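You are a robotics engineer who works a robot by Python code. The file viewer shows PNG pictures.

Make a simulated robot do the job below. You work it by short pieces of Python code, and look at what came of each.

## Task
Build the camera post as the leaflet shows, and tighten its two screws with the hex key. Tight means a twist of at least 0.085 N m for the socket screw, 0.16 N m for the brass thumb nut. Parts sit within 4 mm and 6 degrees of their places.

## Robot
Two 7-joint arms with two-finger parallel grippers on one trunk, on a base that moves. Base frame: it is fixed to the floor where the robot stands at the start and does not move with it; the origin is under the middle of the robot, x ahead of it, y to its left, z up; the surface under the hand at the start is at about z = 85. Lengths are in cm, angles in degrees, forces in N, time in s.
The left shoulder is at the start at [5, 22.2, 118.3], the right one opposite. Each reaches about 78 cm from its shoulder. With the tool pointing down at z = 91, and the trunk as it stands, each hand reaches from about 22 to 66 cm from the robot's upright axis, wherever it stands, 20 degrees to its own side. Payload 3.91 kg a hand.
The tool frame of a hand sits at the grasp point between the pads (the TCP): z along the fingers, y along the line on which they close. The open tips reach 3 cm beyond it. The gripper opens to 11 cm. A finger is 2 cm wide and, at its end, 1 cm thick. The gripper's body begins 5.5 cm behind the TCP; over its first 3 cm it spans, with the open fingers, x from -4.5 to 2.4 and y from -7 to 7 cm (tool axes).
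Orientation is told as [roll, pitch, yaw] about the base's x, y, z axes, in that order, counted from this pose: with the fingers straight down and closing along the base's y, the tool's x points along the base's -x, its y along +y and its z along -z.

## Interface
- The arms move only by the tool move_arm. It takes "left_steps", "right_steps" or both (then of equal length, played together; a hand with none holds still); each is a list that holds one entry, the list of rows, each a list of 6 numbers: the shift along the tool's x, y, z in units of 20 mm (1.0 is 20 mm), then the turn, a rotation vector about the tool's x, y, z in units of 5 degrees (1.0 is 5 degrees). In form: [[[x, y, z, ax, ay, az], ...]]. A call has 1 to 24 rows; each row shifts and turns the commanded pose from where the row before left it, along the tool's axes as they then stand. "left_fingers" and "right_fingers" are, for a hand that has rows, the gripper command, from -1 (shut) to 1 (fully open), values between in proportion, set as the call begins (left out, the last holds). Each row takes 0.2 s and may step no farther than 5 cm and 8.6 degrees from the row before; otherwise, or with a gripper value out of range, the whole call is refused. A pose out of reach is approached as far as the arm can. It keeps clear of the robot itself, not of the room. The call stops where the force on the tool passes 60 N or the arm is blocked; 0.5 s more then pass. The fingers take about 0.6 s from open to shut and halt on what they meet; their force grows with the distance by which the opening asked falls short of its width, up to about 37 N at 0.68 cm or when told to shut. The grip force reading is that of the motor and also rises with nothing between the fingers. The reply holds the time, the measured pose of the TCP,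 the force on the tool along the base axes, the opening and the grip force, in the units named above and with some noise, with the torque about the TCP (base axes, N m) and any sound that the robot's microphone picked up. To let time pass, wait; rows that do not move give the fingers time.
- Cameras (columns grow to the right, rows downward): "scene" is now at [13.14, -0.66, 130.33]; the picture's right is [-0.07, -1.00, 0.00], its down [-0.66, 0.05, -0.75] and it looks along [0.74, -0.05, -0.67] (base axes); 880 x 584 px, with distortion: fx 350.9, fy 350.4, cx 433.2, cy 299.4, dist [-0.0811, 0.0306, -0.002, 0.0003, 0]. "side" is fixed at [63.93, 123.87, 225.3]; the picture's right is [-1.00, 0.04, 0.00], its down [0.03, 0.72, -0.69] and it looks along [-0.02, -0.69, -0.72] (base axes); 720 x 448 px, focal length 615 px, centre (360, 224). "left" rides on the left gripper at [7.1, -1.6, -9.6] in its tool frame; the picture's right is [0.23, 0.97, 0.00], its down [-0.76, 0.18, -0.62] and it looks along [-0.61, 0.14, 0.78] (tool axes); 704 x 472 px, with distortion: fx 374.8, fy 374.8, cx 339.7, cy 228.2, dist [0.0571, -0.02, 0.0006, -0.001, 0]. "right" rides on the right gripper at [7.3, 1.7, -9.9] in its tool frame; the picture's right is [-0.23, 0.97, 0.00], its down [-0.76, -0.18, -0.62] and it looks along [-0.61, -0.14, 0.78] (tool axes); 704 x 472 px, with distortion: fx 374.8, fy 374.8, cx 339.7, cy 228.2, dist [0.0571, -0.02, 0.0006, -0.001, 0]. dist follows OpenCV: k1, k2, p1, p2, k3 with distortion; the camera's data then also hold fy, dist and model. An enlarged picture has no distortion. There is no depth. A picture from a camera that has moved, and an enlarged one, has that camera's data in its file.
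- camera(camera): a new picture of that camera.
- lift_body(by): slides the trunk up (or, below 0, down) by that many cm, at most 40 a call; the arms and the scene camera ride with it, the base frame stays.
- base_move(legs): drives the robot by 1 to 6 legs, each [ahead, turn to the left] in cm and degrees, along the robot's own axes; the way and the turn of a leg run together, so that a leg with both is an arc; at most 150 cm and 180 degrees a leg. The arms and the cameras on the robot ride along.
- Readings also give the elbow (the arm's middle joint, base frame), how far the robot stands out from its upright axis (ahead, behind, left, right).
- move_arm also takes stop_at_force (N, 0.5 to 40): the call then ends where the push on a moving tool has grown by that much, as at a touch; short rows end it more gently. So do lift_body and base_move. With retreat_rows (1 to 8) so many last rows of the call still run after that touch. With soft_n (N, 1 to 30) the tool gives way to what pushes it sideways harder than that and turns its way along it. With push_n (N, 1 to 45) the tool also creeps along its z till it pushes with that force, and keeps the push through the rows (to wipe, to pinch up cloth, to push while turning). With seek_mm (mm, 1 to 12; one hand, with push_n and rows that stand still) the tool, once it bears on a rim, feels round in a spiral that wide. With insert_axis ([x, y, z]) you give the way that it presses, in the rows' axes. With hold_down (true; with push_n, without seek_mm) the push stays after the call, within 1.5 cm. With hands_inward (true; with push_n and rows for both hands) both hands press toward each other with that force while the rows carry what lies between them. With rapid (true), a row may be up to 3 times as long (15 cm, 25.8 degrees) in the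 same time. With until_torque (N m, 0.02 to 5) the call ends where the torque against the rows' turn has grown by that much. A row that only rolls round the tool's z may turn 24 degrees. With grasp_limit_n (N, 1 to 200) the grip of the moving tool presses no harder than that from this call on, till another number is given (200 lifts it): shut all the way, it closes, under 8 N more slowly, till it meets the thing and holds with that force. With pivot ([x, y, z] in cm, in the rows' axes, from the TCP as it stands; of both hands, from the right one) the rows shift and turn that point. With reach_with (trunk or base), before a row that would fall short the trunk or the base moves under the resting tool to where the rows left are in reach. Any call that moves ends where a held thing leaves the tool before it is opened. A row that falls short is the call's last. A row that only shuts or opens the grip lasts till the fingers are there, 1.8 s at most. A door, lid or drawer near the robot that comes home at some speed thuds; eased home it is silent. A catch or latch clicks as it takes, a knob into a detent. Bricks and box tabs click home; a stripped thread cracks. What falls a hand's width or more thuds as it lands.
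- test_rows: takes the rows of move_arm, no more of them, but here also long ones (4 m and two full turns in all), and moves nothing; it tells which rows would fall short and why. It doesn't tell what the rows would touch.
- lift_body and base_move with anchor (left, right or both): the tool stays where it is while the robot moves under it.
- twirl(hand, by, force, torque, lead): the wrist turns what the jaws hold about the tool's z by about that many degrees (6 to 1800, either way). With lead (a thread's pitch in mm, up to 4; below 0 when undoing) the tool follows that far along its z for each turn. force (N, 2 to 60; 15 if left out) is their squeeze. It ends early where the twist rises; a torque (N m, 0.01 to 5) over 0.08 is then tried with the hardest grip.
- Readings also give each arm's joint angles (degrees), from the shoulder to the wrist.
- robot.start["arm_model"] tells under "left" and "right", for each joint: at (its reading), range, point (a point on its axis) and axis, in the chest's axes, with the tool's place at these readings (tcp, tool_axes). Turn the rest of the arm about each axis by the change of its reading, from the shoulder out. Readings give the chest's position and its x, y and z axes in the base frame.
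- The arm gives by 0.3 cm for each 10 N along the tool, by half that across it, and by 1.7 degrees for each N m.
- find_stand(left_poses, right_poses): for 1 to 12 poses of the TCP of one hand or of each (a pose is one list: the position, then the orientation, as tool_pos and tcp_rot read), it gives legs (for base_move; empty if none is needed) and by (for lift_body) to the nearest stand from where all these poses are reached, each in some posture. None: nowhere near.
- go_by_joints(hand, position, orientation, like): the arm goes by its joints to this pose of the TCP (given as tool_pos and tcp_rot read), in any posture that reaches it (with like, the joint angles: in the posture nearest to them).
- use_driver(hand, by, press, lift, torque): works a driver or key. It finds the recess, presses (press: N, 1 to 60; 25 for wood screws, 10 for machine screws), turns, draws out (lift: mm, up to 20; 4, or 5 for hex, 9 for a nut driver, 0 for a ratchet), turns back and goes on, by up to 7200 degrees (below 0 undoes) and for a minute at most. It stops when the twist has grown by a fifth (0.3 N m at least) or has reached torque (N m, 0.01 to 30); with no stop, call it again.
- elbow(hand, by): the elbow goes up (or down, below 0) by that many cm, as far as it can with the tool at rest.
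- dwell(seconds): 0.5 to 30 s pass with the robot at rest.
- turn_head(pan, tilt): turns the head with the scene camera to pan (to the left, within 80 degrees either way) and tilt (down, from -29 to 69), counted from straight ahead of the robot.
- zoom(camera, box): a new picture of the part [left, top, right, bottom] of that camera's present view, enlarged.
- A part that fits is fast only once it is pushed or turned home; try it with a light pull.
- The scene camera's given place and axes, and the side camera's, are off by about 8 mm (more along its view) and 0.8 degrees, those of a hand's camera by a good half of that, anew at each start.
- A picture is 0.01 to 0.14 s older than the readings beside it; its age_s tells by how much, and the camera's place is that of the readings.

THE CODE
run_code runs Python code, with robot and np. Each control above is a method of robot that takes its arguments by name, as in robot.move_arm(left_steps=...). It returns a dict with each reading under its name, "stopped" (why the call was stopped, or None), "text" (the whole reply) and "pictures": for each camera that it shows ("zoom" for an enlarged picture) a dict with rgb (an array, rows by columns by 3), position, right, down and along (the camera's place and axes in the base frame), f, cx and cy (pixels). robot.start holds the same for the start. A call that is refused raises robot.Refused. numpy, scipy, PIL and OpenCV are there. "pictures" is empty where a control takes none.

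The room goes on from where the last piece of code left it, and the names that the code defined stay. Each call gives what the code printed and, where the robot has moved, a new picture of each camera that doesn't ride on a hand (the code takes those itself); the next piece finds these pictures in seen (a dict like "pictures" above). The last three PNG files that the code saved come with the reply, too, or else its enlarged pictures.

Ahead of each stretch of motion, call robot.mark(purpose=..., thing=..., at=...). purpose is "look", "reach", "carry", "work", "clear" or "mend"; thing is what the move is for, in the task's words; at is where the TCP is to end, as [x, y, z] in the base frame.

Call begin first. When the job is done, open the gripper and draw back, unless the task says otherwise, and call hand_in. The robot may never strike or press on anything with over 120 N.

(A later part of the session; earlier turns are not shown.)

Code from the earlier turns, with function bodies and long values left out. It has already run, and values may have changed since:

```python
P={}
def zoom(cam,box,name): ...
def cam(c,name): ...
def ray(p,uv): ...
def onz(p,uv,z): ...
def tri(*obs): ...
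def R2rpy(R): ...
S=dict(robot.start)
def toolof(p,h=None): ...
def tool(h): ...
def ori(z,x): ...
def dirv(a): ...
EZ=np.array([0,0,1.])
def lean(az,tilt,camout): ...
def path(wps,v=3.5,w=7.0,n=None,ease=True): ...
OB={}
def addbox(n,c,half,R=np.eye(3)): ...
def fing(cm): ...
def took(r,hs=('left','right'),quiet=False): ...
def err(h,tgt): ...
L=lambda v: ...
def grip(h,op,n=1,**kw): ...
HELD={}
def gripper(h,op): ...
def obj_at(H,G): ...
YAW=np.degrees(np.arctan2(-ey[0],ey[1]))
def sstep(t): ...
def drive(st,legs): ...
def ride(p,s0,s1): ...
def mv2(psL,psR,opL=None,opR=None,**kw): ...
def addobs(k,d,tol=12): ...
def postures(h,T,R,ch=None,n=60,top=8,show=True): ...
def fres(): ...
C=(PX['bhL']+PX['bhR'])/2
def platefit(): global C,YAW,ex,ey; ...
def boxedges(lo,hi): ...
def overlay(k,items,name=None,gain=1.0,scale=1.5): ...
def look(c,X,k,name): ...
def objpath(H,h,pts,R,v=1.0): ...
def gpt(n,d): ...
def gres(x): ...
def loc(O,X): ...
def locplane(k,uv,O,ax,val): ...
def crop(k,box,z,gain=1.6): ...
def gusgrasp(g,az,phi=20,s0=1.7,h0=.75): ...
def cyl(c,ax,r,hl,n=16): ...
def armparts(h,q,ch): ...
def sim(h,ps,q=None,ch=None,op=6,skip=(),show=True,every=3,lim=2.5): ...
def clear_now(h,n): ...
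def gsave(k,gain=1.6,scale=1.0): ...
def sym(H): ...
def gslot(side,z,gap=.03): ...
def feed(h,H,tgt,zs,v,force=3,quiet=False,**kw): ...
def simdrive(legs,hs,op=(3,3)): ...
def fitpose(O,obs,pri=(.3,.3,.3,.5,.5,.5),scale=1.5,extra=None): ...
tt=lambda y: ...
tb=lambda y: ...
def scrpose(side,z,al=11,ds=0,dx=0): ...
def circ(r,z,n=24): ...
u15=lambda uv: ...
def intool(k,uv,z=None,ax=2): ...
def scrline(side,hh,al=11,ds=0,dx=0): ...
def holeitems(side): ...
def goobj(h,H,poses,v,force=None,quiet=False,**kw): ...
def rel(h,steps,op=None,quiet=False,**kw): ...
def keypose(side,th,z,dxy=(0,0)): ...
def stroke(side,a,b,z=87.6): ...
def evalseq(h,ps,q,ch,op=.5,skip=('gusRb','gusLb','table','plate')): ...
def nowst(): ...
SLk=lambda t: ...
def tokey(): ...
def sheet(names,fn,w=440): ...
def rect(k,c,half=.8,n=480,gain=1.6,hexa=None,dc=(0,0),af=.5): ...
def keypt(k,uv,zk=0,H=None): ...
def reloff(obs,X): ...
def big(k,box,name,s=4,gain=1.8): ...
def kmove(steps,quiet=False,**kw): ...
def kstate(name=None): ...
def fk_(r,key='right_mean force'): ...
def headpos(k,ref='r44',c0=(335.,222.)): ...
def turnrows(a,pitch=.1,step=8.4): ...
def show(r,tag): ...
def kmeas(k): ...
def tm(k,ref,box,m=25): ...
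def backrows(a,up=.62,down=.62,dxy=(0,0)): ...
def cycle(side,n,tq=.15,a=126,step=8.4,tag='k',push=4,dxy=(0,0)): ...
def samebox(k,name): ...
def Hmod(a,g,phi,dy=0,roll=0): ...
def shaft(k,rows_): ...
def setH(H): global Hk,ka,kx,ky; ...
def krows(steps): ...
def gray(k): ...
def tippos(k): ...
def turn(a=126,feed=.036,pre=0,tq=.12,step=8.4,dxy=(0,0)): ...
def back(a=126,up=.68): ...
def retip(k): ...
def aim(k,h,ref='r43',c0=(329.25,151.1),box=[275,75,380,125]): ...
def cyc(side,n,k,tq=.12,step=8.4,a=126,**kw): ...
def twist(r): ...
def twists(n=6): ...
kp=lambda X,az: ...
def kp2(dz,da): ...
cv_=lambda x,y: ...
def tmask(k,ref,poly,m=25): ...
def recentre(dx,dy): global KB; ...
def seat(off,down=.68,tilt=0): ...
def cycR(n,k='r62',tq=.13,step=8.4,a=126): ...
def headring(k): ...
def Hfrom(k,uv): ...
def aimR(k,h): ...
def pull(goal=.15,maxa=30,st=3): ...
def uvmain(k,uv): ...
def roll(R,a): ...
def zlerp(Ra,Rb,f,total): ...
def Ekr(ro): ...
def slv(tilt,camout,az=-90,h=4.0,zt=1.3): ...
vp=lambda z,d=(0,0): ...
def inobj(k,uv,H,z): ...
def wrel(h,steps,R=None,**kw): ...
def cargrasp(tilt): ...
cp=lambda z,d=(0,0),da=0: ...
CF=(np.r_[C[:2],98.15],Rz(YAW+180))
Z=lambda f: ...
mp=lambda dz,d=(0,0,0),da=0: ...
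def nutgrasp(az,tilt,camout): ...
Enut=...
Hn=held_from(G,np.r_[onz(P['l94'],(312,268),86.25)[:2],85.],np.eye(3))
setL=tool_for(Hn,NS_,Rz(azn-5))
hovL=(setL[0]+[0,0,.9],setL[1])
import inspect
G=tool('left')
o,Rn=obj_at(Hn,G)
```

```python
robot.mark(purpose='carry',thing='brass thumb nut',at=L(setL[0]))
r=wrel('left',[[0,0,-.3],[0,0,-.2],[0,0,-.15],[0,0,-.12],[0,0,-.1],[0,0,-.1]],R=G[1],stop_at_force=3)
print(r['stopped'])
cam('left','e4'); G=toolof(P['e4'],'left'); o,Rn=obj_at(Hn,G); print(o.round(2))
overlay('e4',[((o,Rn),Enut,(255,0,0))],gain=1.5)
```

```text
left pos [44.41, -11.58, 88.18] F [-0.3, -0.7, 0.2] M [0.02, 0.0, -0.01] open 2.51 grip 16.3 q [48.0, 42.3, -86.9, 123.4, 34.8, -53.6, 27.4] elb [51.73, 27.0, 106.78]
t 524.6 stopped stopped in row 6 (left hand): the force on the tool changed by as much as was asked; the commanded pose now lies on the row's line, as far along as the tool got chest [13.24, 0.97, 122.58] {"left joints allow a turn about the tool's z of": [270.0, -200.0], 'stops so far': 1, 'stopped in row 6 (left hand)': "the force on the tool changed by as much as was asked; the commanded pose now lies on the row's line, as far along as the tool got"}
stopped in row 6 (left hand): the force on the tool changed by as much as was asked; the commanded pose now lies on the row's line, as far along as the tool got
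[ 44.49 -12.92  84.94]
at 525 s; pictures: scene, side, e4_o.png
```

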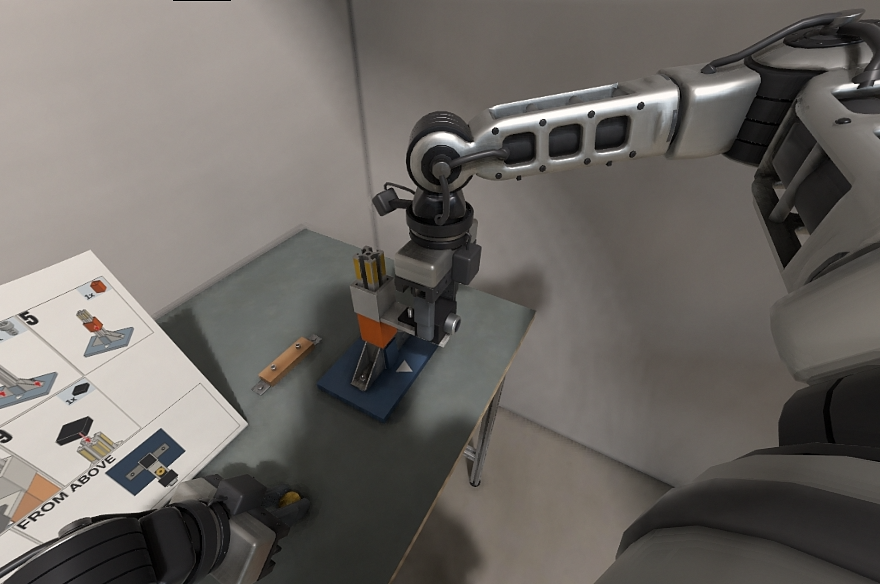

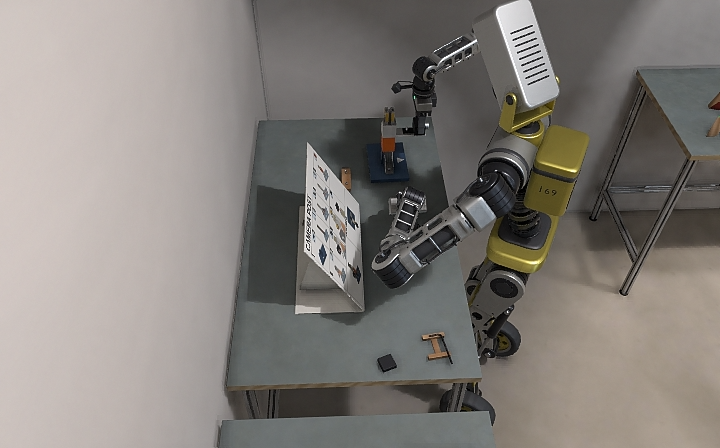

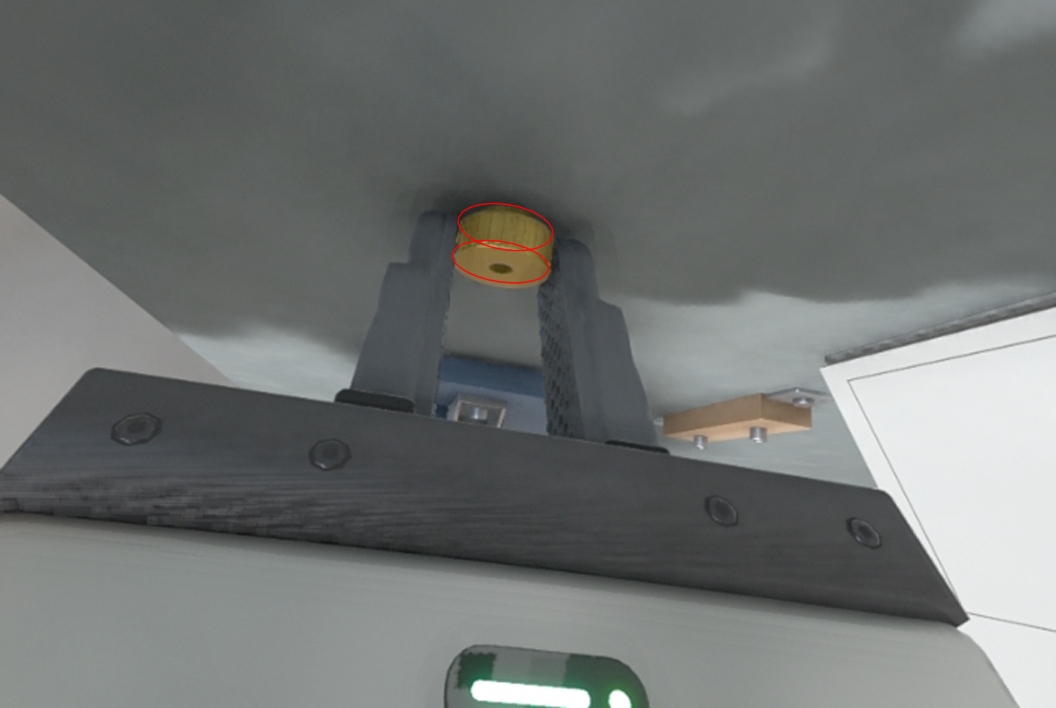

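```python
for k in ['car','shelf','post','sleeve']: print(k,OB[k][0].round(2),OB[k][1])
big('e1',(200,100,480,330),'e1b',4,1.8)
```

```text
car [ 47.89 -37.51 100.65] [2.2 2.2 2.5]
shelf [ 40.75 -37.75  98.53] [4.95 2.   0.38]
post [ 47.85 -37.51  96.75] [ 1.5  1.5 11. ]
sleeve [ 47.89 -37.51  95.1 ] [2. 2. 3.]
at 525 s; pictures: e1b.png
```

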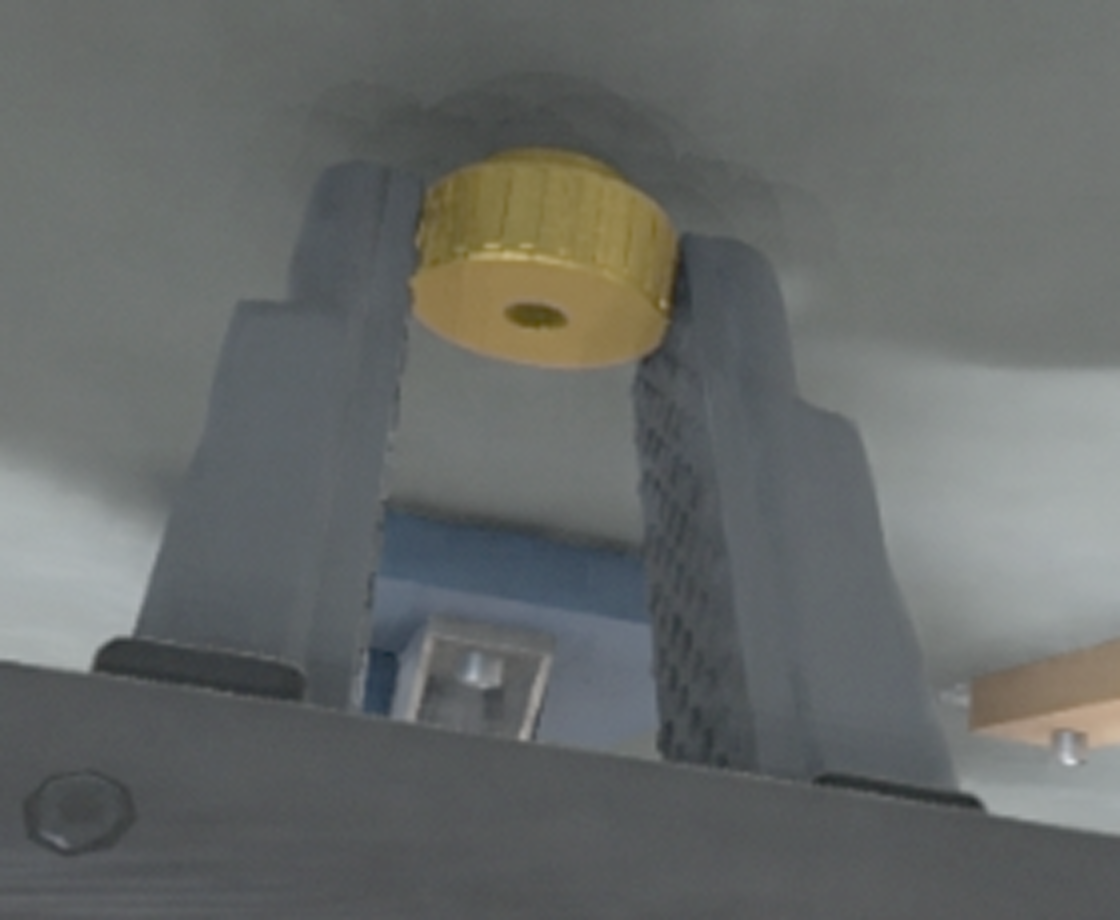

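```python
print(OB['plate'][0].round(2),OB['plate'][1])
CFo,CFR=CF
addbox('camp',CFo+CFR@np.array([10,0,0.75+1.775]),[1.75,2.58,1.775],CFR)
HELD['right']=None; HELD['left']=None
NUT=np.array([44.49,-12.92,85.0]); addbox('nut',NUT+[0,0,.62],[1.2,1.2,.62])
DOFF=0.6
GR=tool('right'); GL=tool('left')
Rn_=ori(-EZ,dirv(YAW))
grN=(NUT+dirv(YAW)*DOFF+[0,0,3.55],Rn_)
hvN=(grN[0]+[0,0,3.0],Rn_)
up1=(GR[0]+[0,0,4.0],GR[1])
up2=(GR[0]+[0.3,4,6.0],GR[1])
mid=(np.array([41.5,-20,104.0]),Rn_)
psR=path([GR,up1,up2,mid,(hvN[0]+[0,0,4],Rn_),hvN],v=3.0)
print(len(psR)); qR=sim('right',psR,op=7,skip=(),every=2)
CAP=np.array([53.4,41.1,85.0])
for az in (200,110):
  for co in (True,False):
    Rc=lean(az,30,co); print('az',az,co); postures('left',CAP+[0,0,.7]-Rc[:,2]*3,Rc,top=3)
for co in (True,False):
    Rc=lean(92,30,co); print('post',co); postures('left',np.r_[C[:2],107.5]-Rc[:,2]*3,Rc,top=3)
```

```text
[ 47.89 -37.51  85.75] [6.5  9.5  0.75]
15
0 [ 37.6 -38.  105. ] [ 110.   57. -112.  116.  -82.   81.   27.] elb [ 12. -50. 128.] err 0.00
2 [ 37.8 -35.3 109.1] [ 115.   54. -108.  117.  -76.   85.   31.] elb [ 13. -50. 130.] err 0.00
4 [ 38.7 -29.7 108.6] [ 114.   46. -107.  120.  -75.   82.   42.] elb [ 17. -48. 131.] err 0.00
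6 [ 40.1 -24.2 106.4] [ 111.   35. -107.  120.  -77.   78.   52.] elb [ 22. -46. 131.] err 0.00
8 [ 41.7 -19.4 103.6] [ 107.   24. -108.  117.  -80.   74.   59.] elb [ 27. -43. 130.] err 0.00
10 [ 44.  -14.8  99.7] [ 102.   13. -109.  109.  -84.   71.   64.] elb [ 31. -39. 128.] err 0.00
12 [ 45.1 -12.9  94.8] [  96.    8. -113.  103.  -89.   67.   65.] elb [ 33. -37. 125.] err 0.00
14 [ 45.1 -12.9  91.6] [  93.    6. -116.  101.  -92.   64.   66.] elb [ 33. -36. 123.] err 0.00
close: {('fing', 'camp'): (0.76, 0)} joint margin (23, 4, 5)
az 200 True
18 [  54.  118. -116.  126.    8.  -34.  112.] elb [ 31.  47. 129.]
18 [  1. 114. -80. 126. -15. -36. 154.] elb [ 41.  43. 133.]
18 [  80.   16.  129.  126.  -29.  -78. -114.] elb [ 57.  15. 116.]
az 200 False
18 [  62.  119. -120.  126.   12.  -35.  -75.] elb [ 29.  48. 128.]
18 [-10. 115. -73. 126. -19. -37. -19.] elb [ 43.  42. 133.]
18 [-39. 122. -55. 126. -29. -44.   4.] elb [ 49.  37. 133.]
az 110 True
36 [ -2. 111. -80.  93.  26.  41.  28.] elb [ 41.  43. 131.]
36 [  33.  111. -101.   93.   -1.   38.   48.] elb [ 36.  46. 130.]
33 [-29. 114. -66.  93.  45.  47.  16.] elb [ 46.  41. 131.]
az 110 False
36 [  37.  111. -104.   93.   -5.   38. -129.] elb [ 36.  46. 130.]
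24 [ 129.   61.  123.   93. -119.  -56.    7.] elb [ 50.  37. 130.]
23 [ 84.  41. 124.  93. -83. -90.   0.] elb [ 56.  27. 119.]
post True
20 [100.  -3. -95.  74.  92. -59.  18.] elb [ 52.   2. 127.]
15 [ 75.  -8. -62.  74.  59. -84.  11.] elb [ 50.   0. 116.]
10 [ 101.   -3.  -97.   74.  -86.   57. -162.] elb [ 52.   2. 128.]
post False
20 [ 97.  -3. -92.  74. -91.  61.  18.] elb [ 52.   2. 126.]
17 [  80.   -6.  -68.   74. -114.   79.   14.] elb [ 51.   1. 118.]
9 [  91.   -3.  -83.   74.   80.  -68. -163.] elb [ 53.   2. 123.]
at 525 s; pictures: none, as the robot has not moved
```

```python
zl=GL[1][:,2]
waitL=(np.array([46.,12.,101.]),lean(100,30,True))
psL=path([GL,(GL[0]-zl*3+[0,0,1.0],GL[1]),(GL[0]-zl*7+[0,3,2.5],GL[1]),waitL],v=3.0,n=len(psR))
qL=sim('left',psL,op=5.5,skip=('table',),every=2)
gl=np.vstack(list(gripper('left',5.5).values())); gr=np.vstack(list(gripper('right',7).values()))
from scipy.spatial import cKDTree
print([round(float(cKDTree(gl@a[1].T+a[0]).query(gr@b[1].T+b[0])[0].min()),1) for a,b in zip(psL,psR)])
```

```text
0 [ 44.4 -11.2  89.1] [ 49.  43. -87. 125.  35. -55.  28.] elb [ 52.  27. 107.] err 0.00
2 [44.3 -9.1 92.6] [ 51.  48. -85. 133.  39. -57.  28.] elb [ 52.  29. 109.] err 0.00
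4 [44.2 -5.9 95.5] [ 54.  56. -83. 140.  44. -58.  27.] elb [ 52.  33. 112.] err 0.00
6 [44.3 -2.5 97.3] [ 55.  65. -82. 144.  48. -57.  26.] elb [ 50.  36. 115.] err 1.92
7 [44.4 -0.6 98.1] [ 57.  71. -82. 144.  51. -55.  24.] elb [ 49.  38. 116.] err 4.59
8 [44.5  1.3 98.9] [ 59.  77. -83. 144.  54. -54.  22.] elb [ 48.  40. 118.] err 6.98
9 [44.7  3.2 99.6] [ 61.  83. -84. 144.  58. -51.  18.] elb [ 46.  42. 120.] err 8.96
10 [ 45.    5.2 100.1] [ 63.  90. -85. 144.  63. -49.  13.] elb [ 43.  44. 122.] err 10.37
11 [ 45.3   7.3 100.6] [ 66.  97. -87. 144.  69. -47.   6.] elb [ 40.  46. 123.] err 11.08
12 [ 45.6   9.5 100.9] [ 67. 104. -88. 144.  75. -46.  -2.] elb [ 37.  47. 125.] err 10.99
13 [ 45.9  11.2 101. ] [ 69. 109. -89. 144.  79. -45.  -8.] elb [ 35.  47. 125.] err 10.38
14 [ 46.  12. 101.] [ 70. 111. -91. 144.  81. -45. -11.] elb [ 34.  48. 126.] err 9.93
close: {('fing', 'nut'): (1.5, 0)} joint margin (0, 4, 6)
[23.0, 24.0, 22.6, 20.9, 19.4, 17.9, 16.5, 14.9, 13.8, 13.0, 12.4, 12.9, 14.1, 15.7, 16.5]
at 525 s; pictures: none, as the robot has not moved
```

```python
waitL=(np.array([52.,6.,99.]),lean(85,28,True))
psL=path([GL,(GL[0]-zl*2.5+[0.2,0,1.0],GL[1]),(GL[0]-zl*6+[2.5,3,2.0],GL[1]),waitL],v=3.0,n=len(psR))
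qL=sim('left',psL,op=5.5,skip=('table',),every=2,lim=5)
print([round(float(cKDTree(gl@a[1].T+a[0]).query(gr@b[1].T+b[0])[0].min()),1) for a,b in zip(psL,psR)])
print(cKDTree(gl@waitL[1].T+waitL[0]).query(gr@grN[1].T+grN[0])[0].min())
Rc=lean(110,30,True)
ps2=path([waitL,(np.array([54,22,98.]),lean(92,28,True)),(CAP+[0,0,.7]-Rc[:,2]*9,Rc),(CAP+[0,0,.7]-Rc[:,2]*3,Rc)])
q2=sim('left',ps2,q=qL,op=5.5,skip=('table',),every=2,lim=5)
```

```text
0 [ 44.4 -11.3  88.9] [ 48.  43. -87. 125.  35. -54.  28.] elb [ 52.  27. 107.] err 0.00
2 [44.7 -9.7 91.7] [ 51.  47. -85. 130.  39. -56.  28.] elb [ 52.  29. 109.] err 0.00
4 [45.8 -7.2 93.8] [ 53.  54. -84. 135.  44. -55.  25.] elb [ 52.  32. 111.] err 0.00
6 [47.1 -4.4 95.3] [ 56.  62. -83. 137.  52. -53.  19.] elb [ 51.  35. 114.] err 0.00
8 [48.4 -1.6 96.7] [ 60.  68. -83. 138.  62. -52.  10.] elb [ 50.  37. 116.] err 0.00
10 [49.7  1.3 97.8] [ 62.  75. -82. 138.  72. -52.  -1.] elb [ 48.  40. 118.] err 0.00
12 [51.2  4.3 98.7] [ 64.  81. -81. 136.  82. -53. -13.] elb [ 47.  42. 120.] err 0.00
14 [52.  6. 99.] [ 65.  84. -80. 135.  86. -54. -19.] elb [ 46.  42. 121.] err 0.00
close: {('fing', 'nut'): (1.52, 0), ('body', 'strut'): (4.0, 14)} joint margin (6, 4, 7)
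[23.0, 23.9, 22.3, 20.5, 18.8, 17.1, 15.4, 13.9, 12.4, 10.7, 9.4, 9.0, 10.2, 10.9, 11.4]
11.391412183536758
0 [52.3  7.7 99. ] [ 64.  88. -81. 135.  89. -53. -23.] elb [ 44.  43. 121.] err 0.00
2 [53.5 14.4 98.6] [ 63. 101. -83. 133.  99. -49. -40.] elb [ 39.  46. 124.] err 0.00
4 [54.  21.1 98.1] [ 62. 111. -87. 128. 109. -48. -57.] elb [ 34.  47. 127.] err 0.00
6 [53.7 28.8 97.4] [ 64. 120. -94. 120. 120. -49. -75.] elb [ 29.  48. 128.] err 0.00
8 [52.8 37.4 96.4] [  68.  125. -101.  108.  128.  -54.  -91.] elb [ 26.  48. 128.] err 0.00
10 [52.1 43.8 94.9] [  72.  126. -108.   96.  134.  -57. -100.] elb [ 25.  48. 127.] err 0.00
12 [52.1 44.8 92. ] [  76.  124. -115.   92.  136.  -54. -102.] elb [ 26.  48. 126.] err 0.00
14 [52.9 42.5 88.3] [  79.  119. -123.   93.  136.  -46. -102.] elb [ 28.  48. 124.] err 0.00
close: {('body', 'strut'): (3.04, 2), ('fing', 'strut'): (4.21, 2), ('fing', 'cap'): (0.84, 13)} joint margin (9, 4, 0)
at 525 s; pictures: none, as the robot has not moved
```

```python
robot.mark(purpose='clear',thing='camera and brass thumb nut',at=L(GR[0]))
r=took(robot.move_arm(left_steps=[[[0]*6]],right_steps=[[[0]*6]],left_fingers=fing(5.5),right_fingers=fing(6.8)))
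print(S['left_opening'] if 'left_opening' in S else [k for k in S if 'open' in k])
cam('left','e5'); cam('right','e6')
```

```text
left pos [44.4, -11.59, 88.18] F [-0.1, -0.3, 0.6] M [-0.01, 0.02, -0.02] open 5.52 grip 0.1 q [48.0, 42.3, -86.9, 123.4, 34.8, -53.6, 27.4] elb [51.73, 27.0, 106.78]
right pos [37.7, -37.86, 103.26] F [-0.7, -1.1, -0.4] M [0.0, 0.01, 0.0] open 6.82 grip 0.1 q [108.4, 56.4, -112.7, 115.9, -84.1, 78.7, 28.0] elb [12.48, -50.2, 127.28]
t 525.4 stopped None chest [13.24, 0.97, 122.58] {'left_mean force': [0.0, 0.1, 0.56], 'right_mean force': [0.02, 0.35, 0.04], "left joints allow a turn about the tool's z of": [270.0, -200.0], "right joints allow a turn about the tool's z of": [140.0, -200.0], 'stops so far': 1}
5.52
at 525 s; pictures: scene, side, e5.png, e6.png
```

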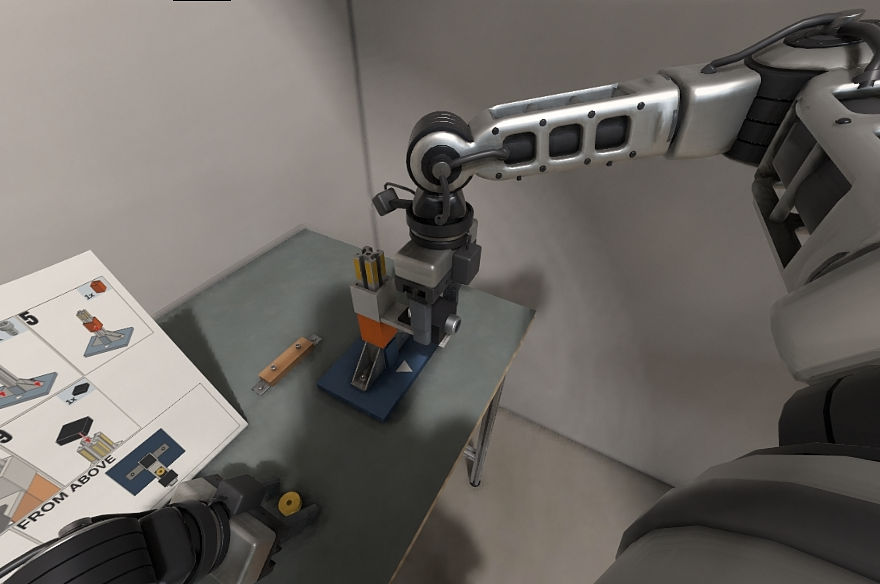

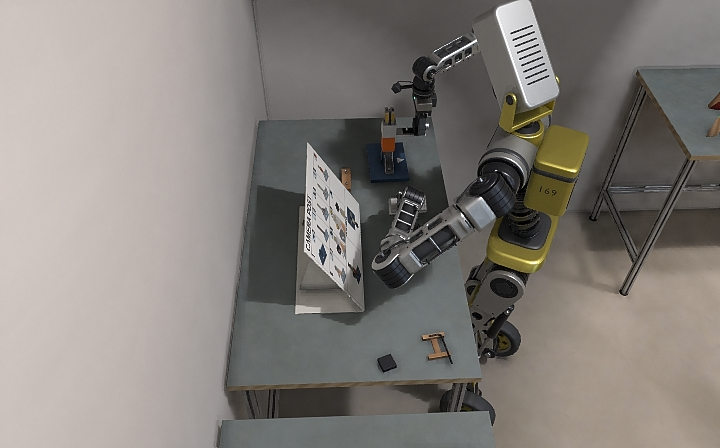

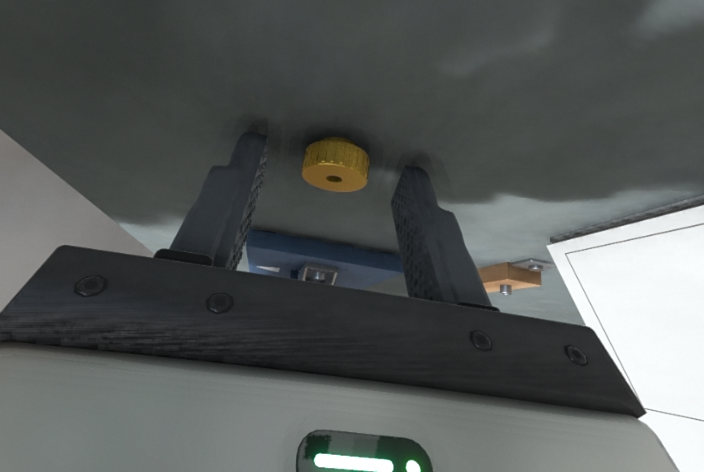

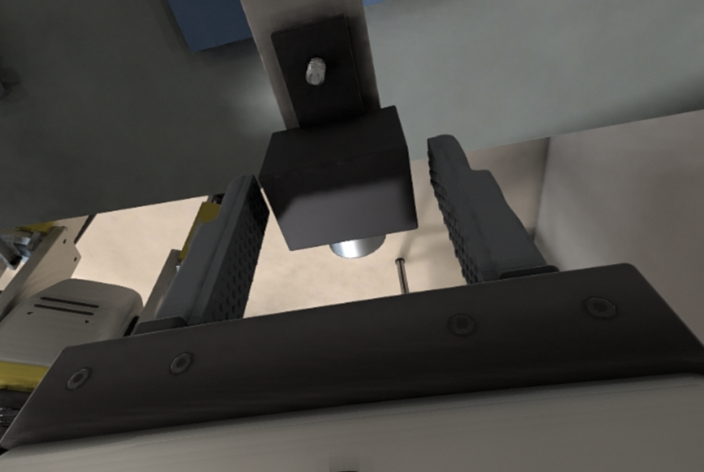

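```python
zoom('right',[275,30,365,110],'e7')
GR=tool('right'); GL=tool('left')
psR=path([GR,(GR[0]+[0,0,4.0],GR[1]),(GR[0]+[0.3,4,6.0],GR[1]),mid,(hvN[0]+[0,0,4],Rn_),hvN],v=3.0)
psL=path([GL,(GL[0]-zl*2.5+[0.2,0,1.0],GL[1]),(GL[0]-zl*6+[2.5,3,2.0],GL[1]),waitL],v=3.0,n=len(psR)-2)
robot.mark(purpose='reach',thing='brass thumb nut',at=L(hvN[0]))
r=mv2(psL,psR)
print(err('right',hvN),err('left',waitL))
cam('right','e8')
```

```text
left pos [52.1, 5.99, 98.98] F [0.0, 0.3, -0.8] M [-0.06, 0.01, -0.01] open 5.52 grip 0.0 q [61.7, 83.5, -78.0, 134.4, 85.9, -53.8, -19.7] elb [45.42, 42.37, 120.84]
right pos [45.35, -12.66, 91.4] F [-0.3, 0.4, 0.0] M [-0.04, -0.03, 0.04] open 6.82 grip 0.1 q [91.5, 5.7, -116.0, 99.7, -93.2, 64.5, 65.5] elb [33.41, -35.56, 122.86]
t 528.9 stopped None chest [13.14, 0.87, 123.06] {"left joints allow a turn about the tool's z of": [150.0, -190.0], "right joints allow a turn about the tool's z of": [110.0, -230.0], 'stops so far': 1}
(array([ 0.31,  0.11, -0.15]), array([-0.02,  0.08,  0.02])) (array([-0.05, -0.19,  0.01]), array([-0.22,  0.3 ,  0.15]))
at 529 s; pictures: scene, side, e7.png, e8.png
```

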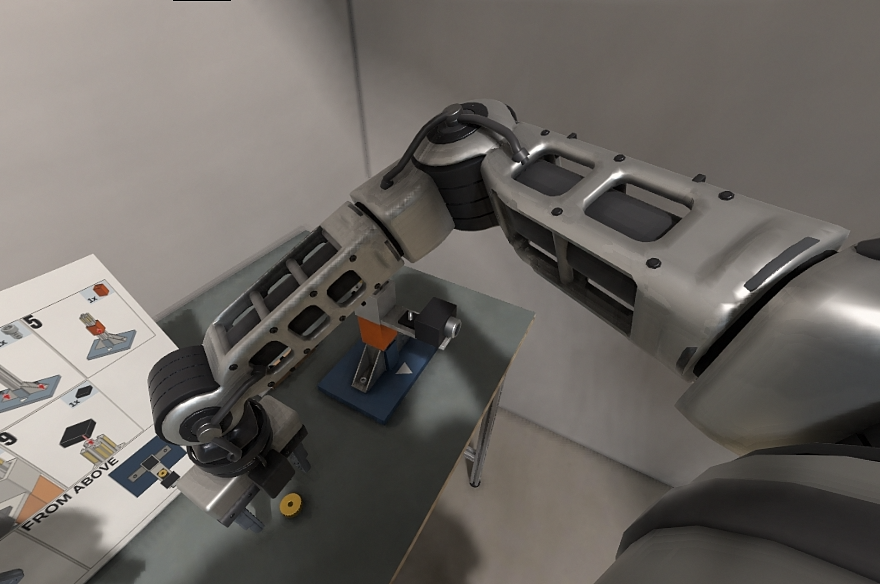

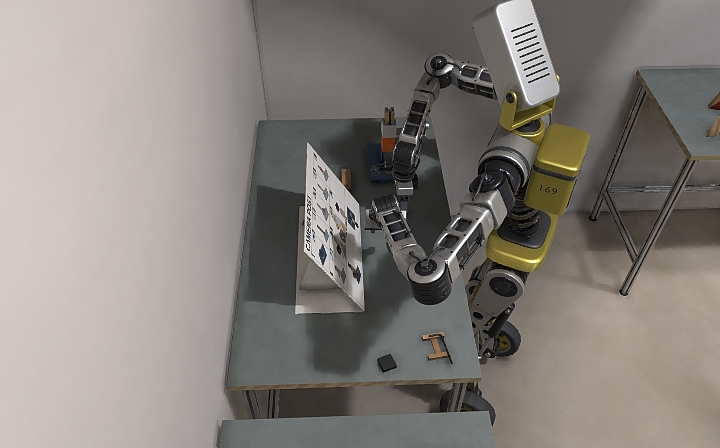

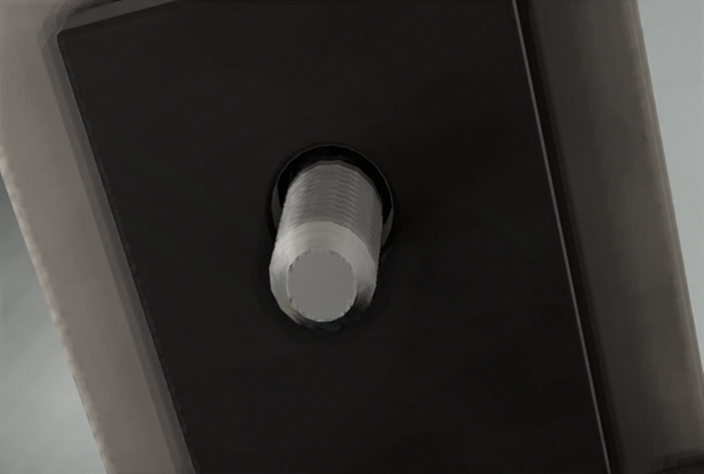

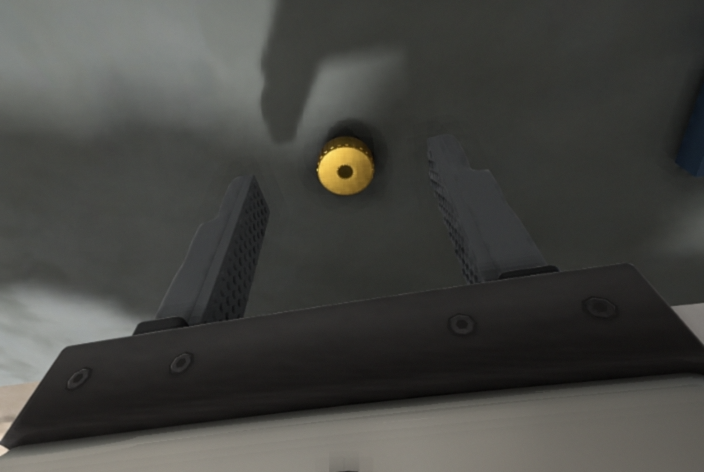

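```python
zoom('right',[300,125,390,205],'e9')
im=P['e9']['rgb'].astype(float)
import cv2
from PIL import Image
print(im.shape)
```

```text
(474, 704, 3)
at 529 s; pictures: e9.png
```

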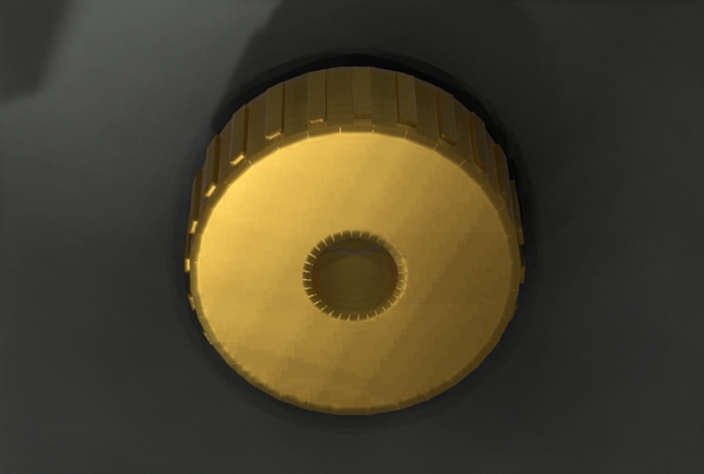

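```python
k=P['e9']
for z in (86.1,86.25,86.4,86.6):
    c=onz(k,(355,275),z); a=onz(k,(191,272),z); b=onz(k,(520,272),z); f=onz(k,(355,129),z); n=onz(k,(355,414),z)
    print(z,c.round(2),np.linalg.norm(a-b).round(2),np.linalg.norm(f-n).round(2), np.linalg.norm(onz(k,(303,275),z)-onz(k,(407,275),z)).round(2))
zoom('scene',[260,480,320,530],'e10')
G9=toolof(P['e8'],'right'); print(G9[0].round(2), tool('right')[0].round(2))
```

```text
86.1 [ 44.39 -12.74  86.1 ] 2.64 2.61 0.84
86.25 [ 44.47 -12.75  86.25] 2.61 2.59 0.83
86.4 [ 44.56 -12.77  86.4 ] 2.59 2.56 0.82
86.6 [ 44.67 -12.78  86.6 ] 2.56 2.53 0.81
[ 45.4  -12.79  91.4 ] [ 45.4  -12.79  91.4 ]
at 529 s; pictures: e10.png
```

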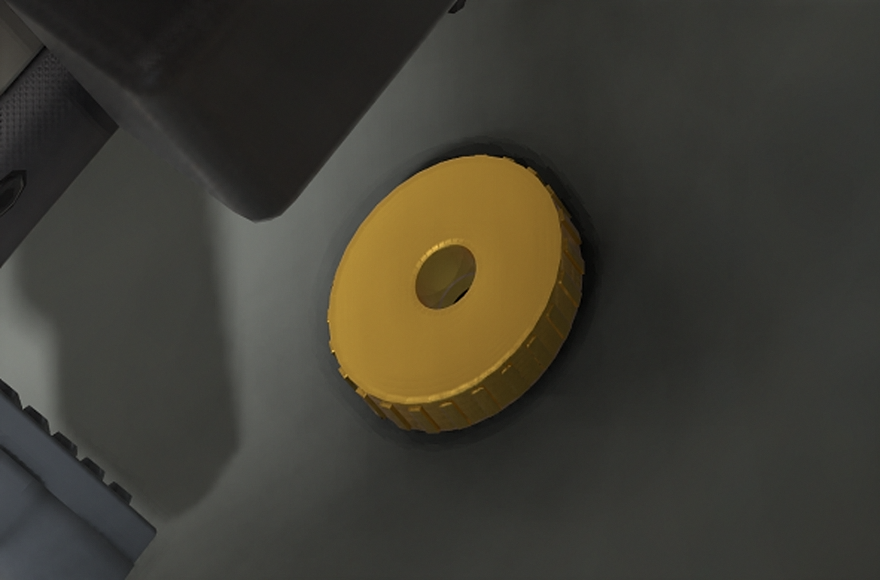

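```python
nc=onz(k,(355,275),86.3); tgt=np.r_[(nc+dirv(YAW)*DOFF)[:2],88.58]
d=tgt-G9[0]; print(d.round(2))
robot.mark(purpose='reach',thing='brass thumb nut',at=L(tgt))
r=wrel('right',[[d[0]*.7,d[1]*.7,d[2]*.35],[d[0]*.3,d[1]*.3,d[2]*.4],[0,0,d[2]*.25]],R=G9[1],op=3.8)
cam('right','e11'); zoom('right',[290,105,400,205],'e12')
G=toolof(P['e11'],'right'); print(G[0].round(2))
```

```text
[-0.3   0.06 -2.82]
right pos [45.08, -12.65, 88.68] F [0.2, 0.1, -0.2] M [0.01, -0.01, -0.02] open 3.83 grip 0.1 q [88.3, 4.7, -118.2, 97.7, -96.2, 62.4, 66.0] elb [33.62, -35.24, 121.03]
t 529.8 stopped None chest [13.15, 0.87, 123.05] {"right joints allow a turn about the tool's z of": [110.0, -230.0], 'stops so far': 1}
[ 45.08 -12.75  88.56]
at 530 s; pictures: scene, side, e11.png, e12.png
```

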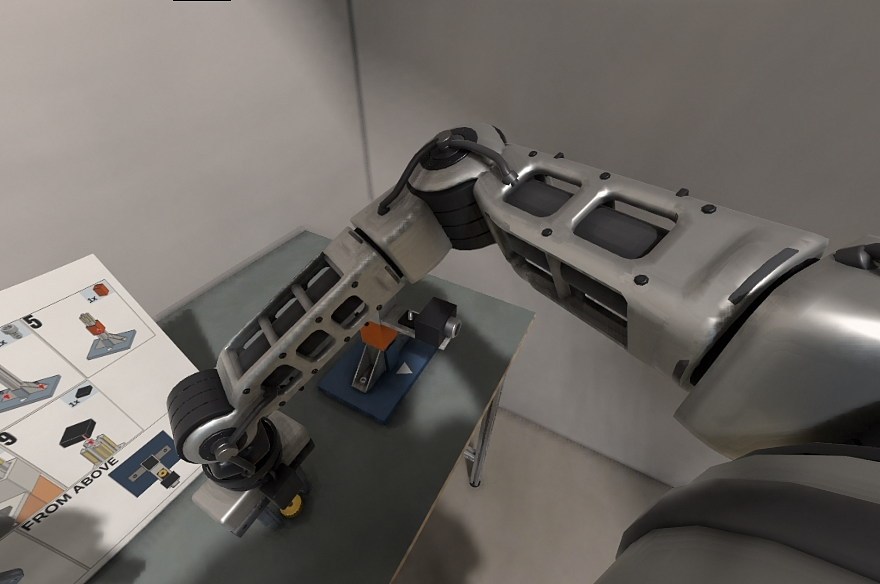

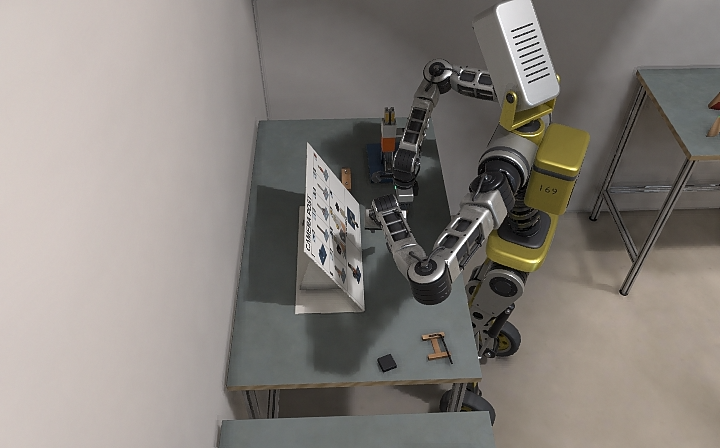

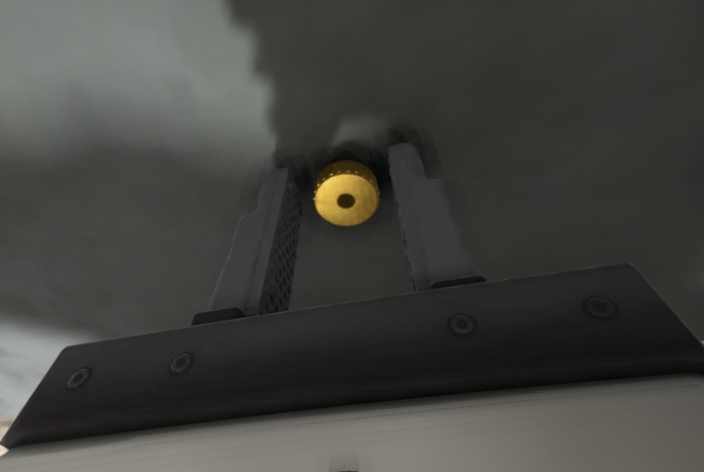

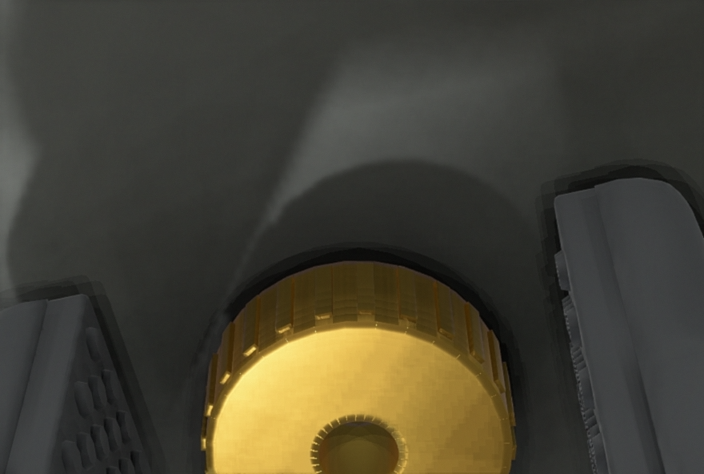

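```python
zoom('right',[280,135,420,245],'e13')
c=onz(P['e11'],(346.3,201),86.3); print(c.round(2), (G[1].T@(c-G[0])).round(2))
X,_=None,None
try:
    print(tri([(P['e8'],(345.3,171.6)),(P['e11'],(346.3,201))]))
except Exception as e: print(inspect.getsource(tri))
Ef=[]
for s in (1,-1):
    for a,b in [((-1,3),(1,3)),((1,3),(1,0)),((-1,3),(-1,0))]:
        Ef.append((np.array([a[0],s*3.83/2,a[1]]),np.array([b[0],s*3.83/2,b[1]])))
print(Enut[0])
overlay('e13',[(toolof(P['e11'],'right'),Ef,(255,0,0))],gain=1.8)
```

```text
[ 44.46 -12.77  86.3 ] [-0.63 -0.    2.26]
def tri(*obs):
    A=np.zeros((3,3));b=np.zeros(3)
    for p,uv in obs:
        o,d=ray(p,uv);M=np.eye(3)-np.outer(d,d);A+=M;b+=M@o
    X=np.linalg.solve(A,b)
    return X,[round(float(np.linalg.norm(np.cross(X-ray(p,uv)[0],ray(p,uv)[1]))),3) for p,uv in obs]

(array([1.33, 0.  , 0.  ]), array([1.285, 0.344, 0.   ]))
at 530 s; pictures: e13_o.png
```

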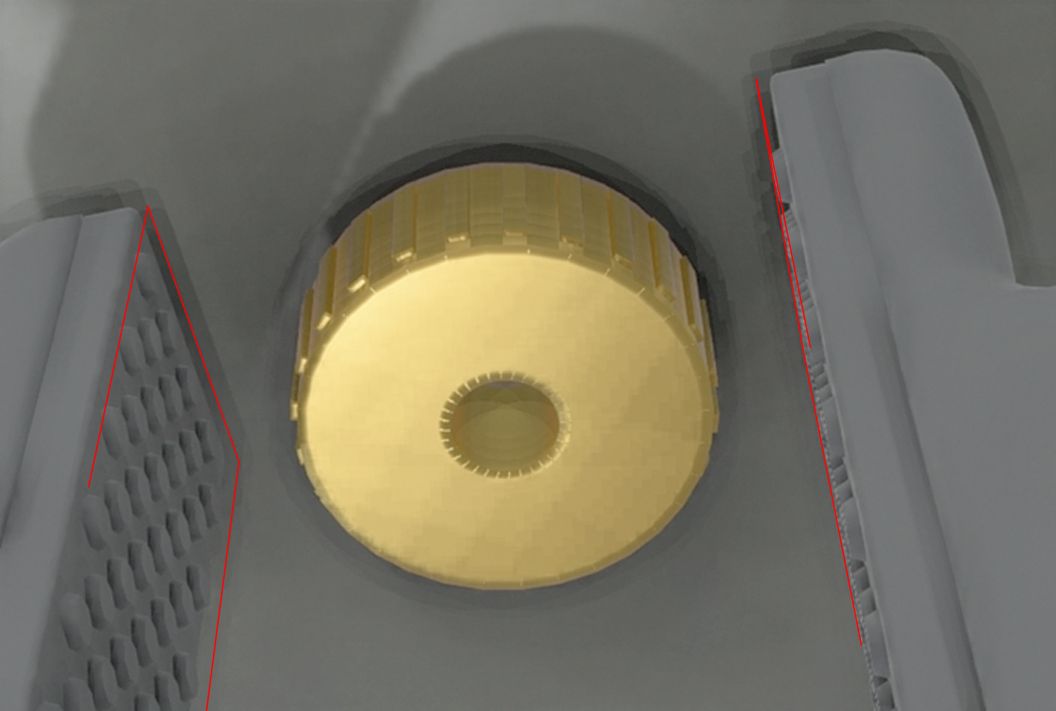

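```python
r=grip('right',0,grasp_limit_n=18)
cam('right','e14'); zoom('right',[280,135,420,245],'e15')
print(tri((P['e8'],(345.3,171.6)),(P['e11'],(346.3,201))))
```

```text
right pos [45.07, -12.65, 88.67] F [0.2, 0.0, -0.3] M [-0.01, -0.01, 0.01] open 2.53 grip 17.5 q [88.2, 4.7, -118.2, 97.7, -96.2, 62.4, 66.1] elb [33.62, -35.24, 121.03]
t 531.1 stopped None chest [13.14, 0.88, 123.05] {'left_mean force': [0.27, 0.22, 0.23], 'right_mean force': [-0.13, -0.18, 0.04], "right joints allow a turn about the tool's z of": [110.0, -230.0], 'stops so far': 1}
(array([ 44.75 , -12.802,  86.734]), [0.014, 0.014])
at 531 s; pictures: scene, side, e14.png, e15.png
```

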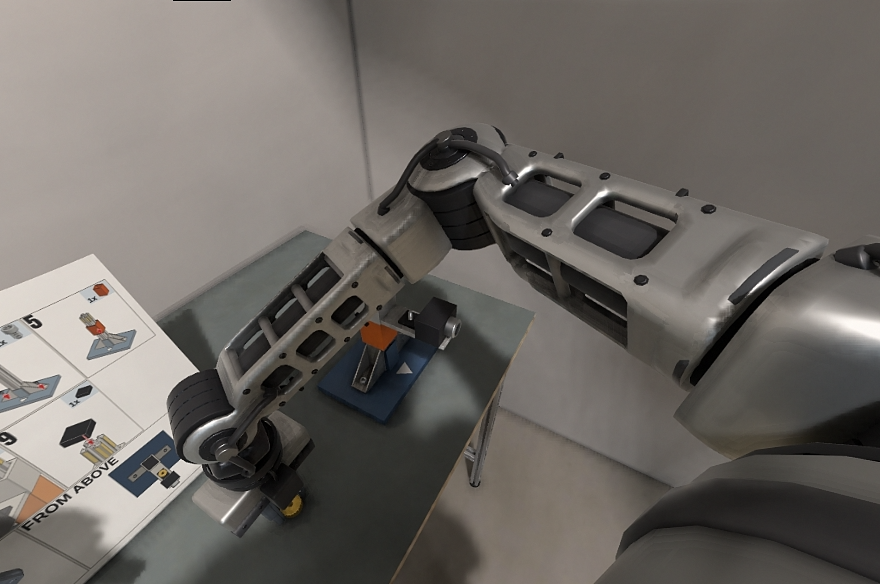

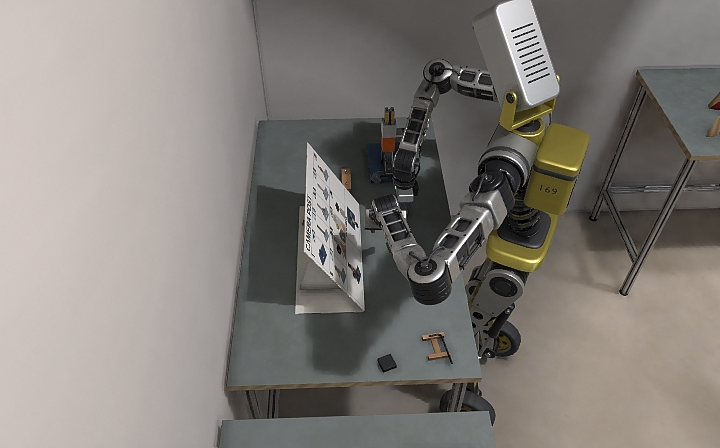

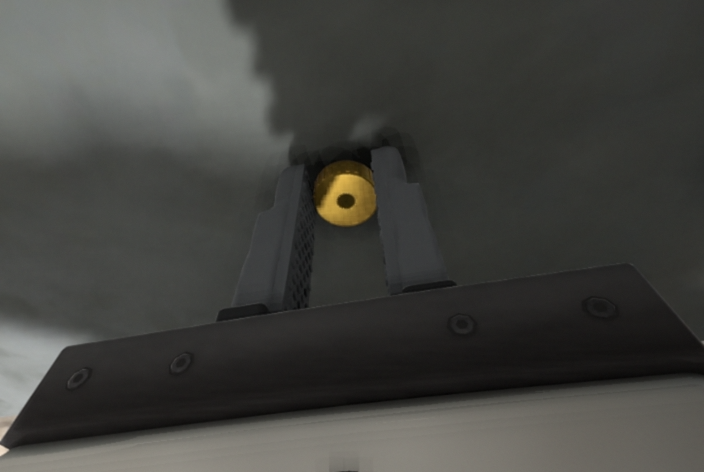

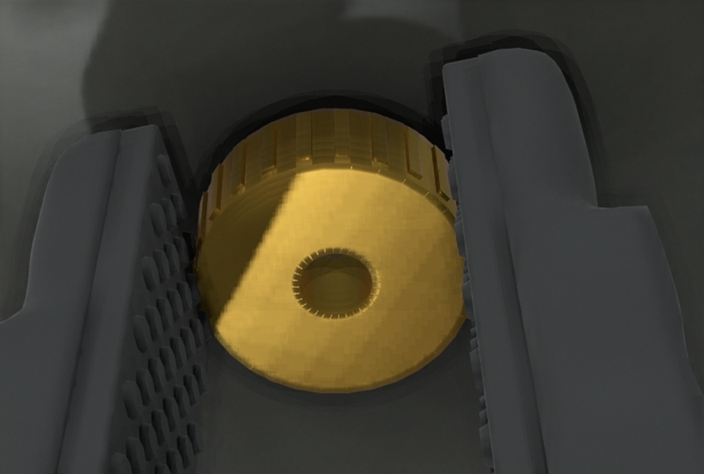

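```python
k=P['e15']; G=toolof(P['e14'],'right')
print('tri scene',tri((P['e10'],(446,274)),(k,(336.5,283))))
print('tri left',tri((P['e5'],(333.5,179)),(k,(336.5,283))))
for z in (86.2,86.3,86.4,86.6):
    c=onz(k,(336.5,283),z); f=onz(k,(336,165),z); n=onz(k,(337,392),z)
    # knurl height: lower front edge lies under the upper one
    o,dv=ray(k,(336,108)); t=(f[:2]-o[:2])@dv[:2]/(dv[:2]@dv[:2]); 
    print(z,(G[1].T@(c-G[0])).round(2),'D',np.linalg.norm(f-n).round(2),'knurl bottom z',(o+dv*t)[2].round(2))
k=P['e7']
for z in (100.6,100.75,100.9): print(onz(k,(321,286),z).round(2), np.linalg.norm(onz(k,(286,286),z)-onz(k,(357,286),z)).round(2))
print('hole centre',onz(k,(333,212),99.35).round(2), np.linalg.norm(onz(k,(271,212),99.35)-onz(k,(395,212),99.35)).round(2))
print(toolof(P['e6'],'right')[0].round(2), P['e6']['position'],P['e7']['position'])
```

```text
tri scene (array([ 44.465, -12.793,  86.308]), [0.021, 0.021])
tri left (array([ 44.472, -12.755,  86.249]), [0.038, 0.038])
86.2 [-0.68 -0.01  2.34] D 2.6 knurl bottom z 85.13
86.3 [-0.61  0.    2.24] D 2.58 knurl bottom z 85.24
86.4 [-0.54  0.02  2.14] D 2.56 knurl bottom z 85.35
86.6 [-0.41  0.04  1.94] D 2.52 knurl bottom z 85.56
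[ 41.81 -37.86 100.6 ] 0.4
[ 41.85 -37.88 100.75] 0.39
[ 41.89 -37.9  100.9 ] 0.39
hole centre [ 41.87 -37.87  99.35] 0.75
[ 37.64 -38.04 103.31] [ 44.94 -39.52 113.24] [ 44.94 -39.52 113.24]
at 531 s; pictures: none, as the robot has not moved
```

```python
NT=np.array([-0.62,0,2.26]); NH=1.3
OB.pop('nut',None)
STUD=np.array([41.88,-37.79,100.78])
def nutpose(zb,al,xy=None):
    "tool pose with the nut's bottom at height zb on the stud axis, hand turned by al (CCW) from the shelf line"
    R=ori(-EZ,dirv(YAW+al)); xy=STUD[:2] if xy is None else xy
    return (np.r_[xy,zb+NH]-R@NT,R)
a=np.linspace(0,2*np.pi,16,endpoint=False)
HELD['right']=np.array([NT+[1.3*np.cos(t),1.3*np.sin(t),z] for t in a for z in (0,1.0)])
G=tool('right'); hvS=nutpose(103.3,36)
psR=path([G,(G[0]+[0,-.3,4],G[1]),(np.array([43.3,-21,103.5]),ori(-EZ,dirv(YAW+16))),(hvS[0]+[0,5,1.2],ori(-EZ,dirv(YAW+33))),hvS],v=3.2)
print(len(psR)); qR=sim('right',psR,op=2.55,skip=('table',),every=3,lim=3)
for zb in (100.6,99.35):
  for op in (2.55,3.25):
    print(zb,op); sim('right',[nutpose(zb,al) for al in range(42,-43,-12)],q=qR,op=op,skip=('stud','shelf'),show=False,lim=1.5)
sim('right',[nutpose(99.35,al) for al in range(42,-43,-21)],q=qR,op=op,skip=('stud','shelf'),every=1,lim=1.5)
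```

```text
13
0 [ 45.1 -12.8  90.1] [  90.    5. -117.   99.  -95.   64.   66.] elb [ 33. -36. 122.] err 0.00
3 [ 44.4 -15.8  98.5] [ 100.   14. -111.  108.  -86.   70.   54.] elb [ 31. -39. 127.] err 0.00
6 [ 43.1 -22.6 104.5] [ 107.   28. -108.  113.  -80.   76.   33.] elb [ 25. -44. 130.] err 0.00
9 [ 42.4 -31.2 108. ] [ 110.   42. -107.  111.  -77.   82.    6.] elb [ 19. -48. 131.] err 0.00
12 [ 42.4 -37.4 106.9] [ 109.   48. -108.  106.  -79.   83.  -10.] elb [ 16. -49. 129.] err 0.00
close: {('fing', 'car'): (1.37, 12), ('fing', 'post'): (1.52, 11), ('held', 'car'): (2.58, 12), ('held', 'camp'): (1.49, 12), ('fing', 'camp'): (1.53, 12), ('held', 'stud'): (2.96, 12)} joint margin (28, 2, 0)
100.6 2.55
close: {('fing', 'car'): (1.09, 0), ('fing', 'camp'): (0.42, 0), ('fing', 'post'): (1.23, 0), ('held', 'camp'): (0.93, 0)} joint margin (34, 3, 6)
100.6 3.25
close: {('fing', 'car'): (0.86, 0), ('fing', 'camp'): (0.19, 0), ('fing', 'post'): (1.02, 7), ('held', 'camp'): (0.93, 0)} joint margin (34, 3, 6)
99.35 2.55
close: {('body', 'post'): (0.66, 7), ('fing', 'car'): (0.76, 0), ('fing', 'camp'): (0.42, 0), ('fing', 'post'): (1.16, 0), ('held', 'camp'): (0.93, 0)} joint margin (34, 3, 6)
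99.35 3.25
close: {('body', 'post'): (0.66, 7), ('fing', 'car'): (0.53, 7), ('fing', 'camp'): (0.19, 0), ('fing', 'post'): (0.93, 0), ('held', 'camp'): (0.93, 0)} joint margin (34, 3, 6)
0 [ 42.3 -37.4 102.9] [ 104.   48. -110.  106.  -83.   78.  -15.] elb [ 17. -49. 128.] err 0.00
1 [ 42.5 -37.5 102.9] [ 105.   47. -111.  105.  -83.   78.    5.] elb [ 17. -49. 128.] err 0.00
2 [ 42.5 -37.8 102.9] [ 105.   47. -112.  105.  -83.   77.   26.] elb [ 17. -49. 128.] err 0.00
3 [ 42.5 -38.  102.9] [ 106.   47. -113.  105.  -82.   77.   46.] elb [ 17. -49. 128.] err 0.00
4 [ 42.4 -38.2 102.9] [ 106.   48. -113.  105.  -82.   77.   67.] elb [ 16. -49. 128.] err 0.00
close: {('body', 'post'): (0.66, 4), ('fing', 'car'): (0.53, 4), ('fing', 'camp'): (0.19, 0), ('fing', 'post'): (0.93, 0), ('held', 'camp'): (0.93, 3)} joint margin (34, 3, 3)
at 531 s; pictures: none, as the robot has not moved
```

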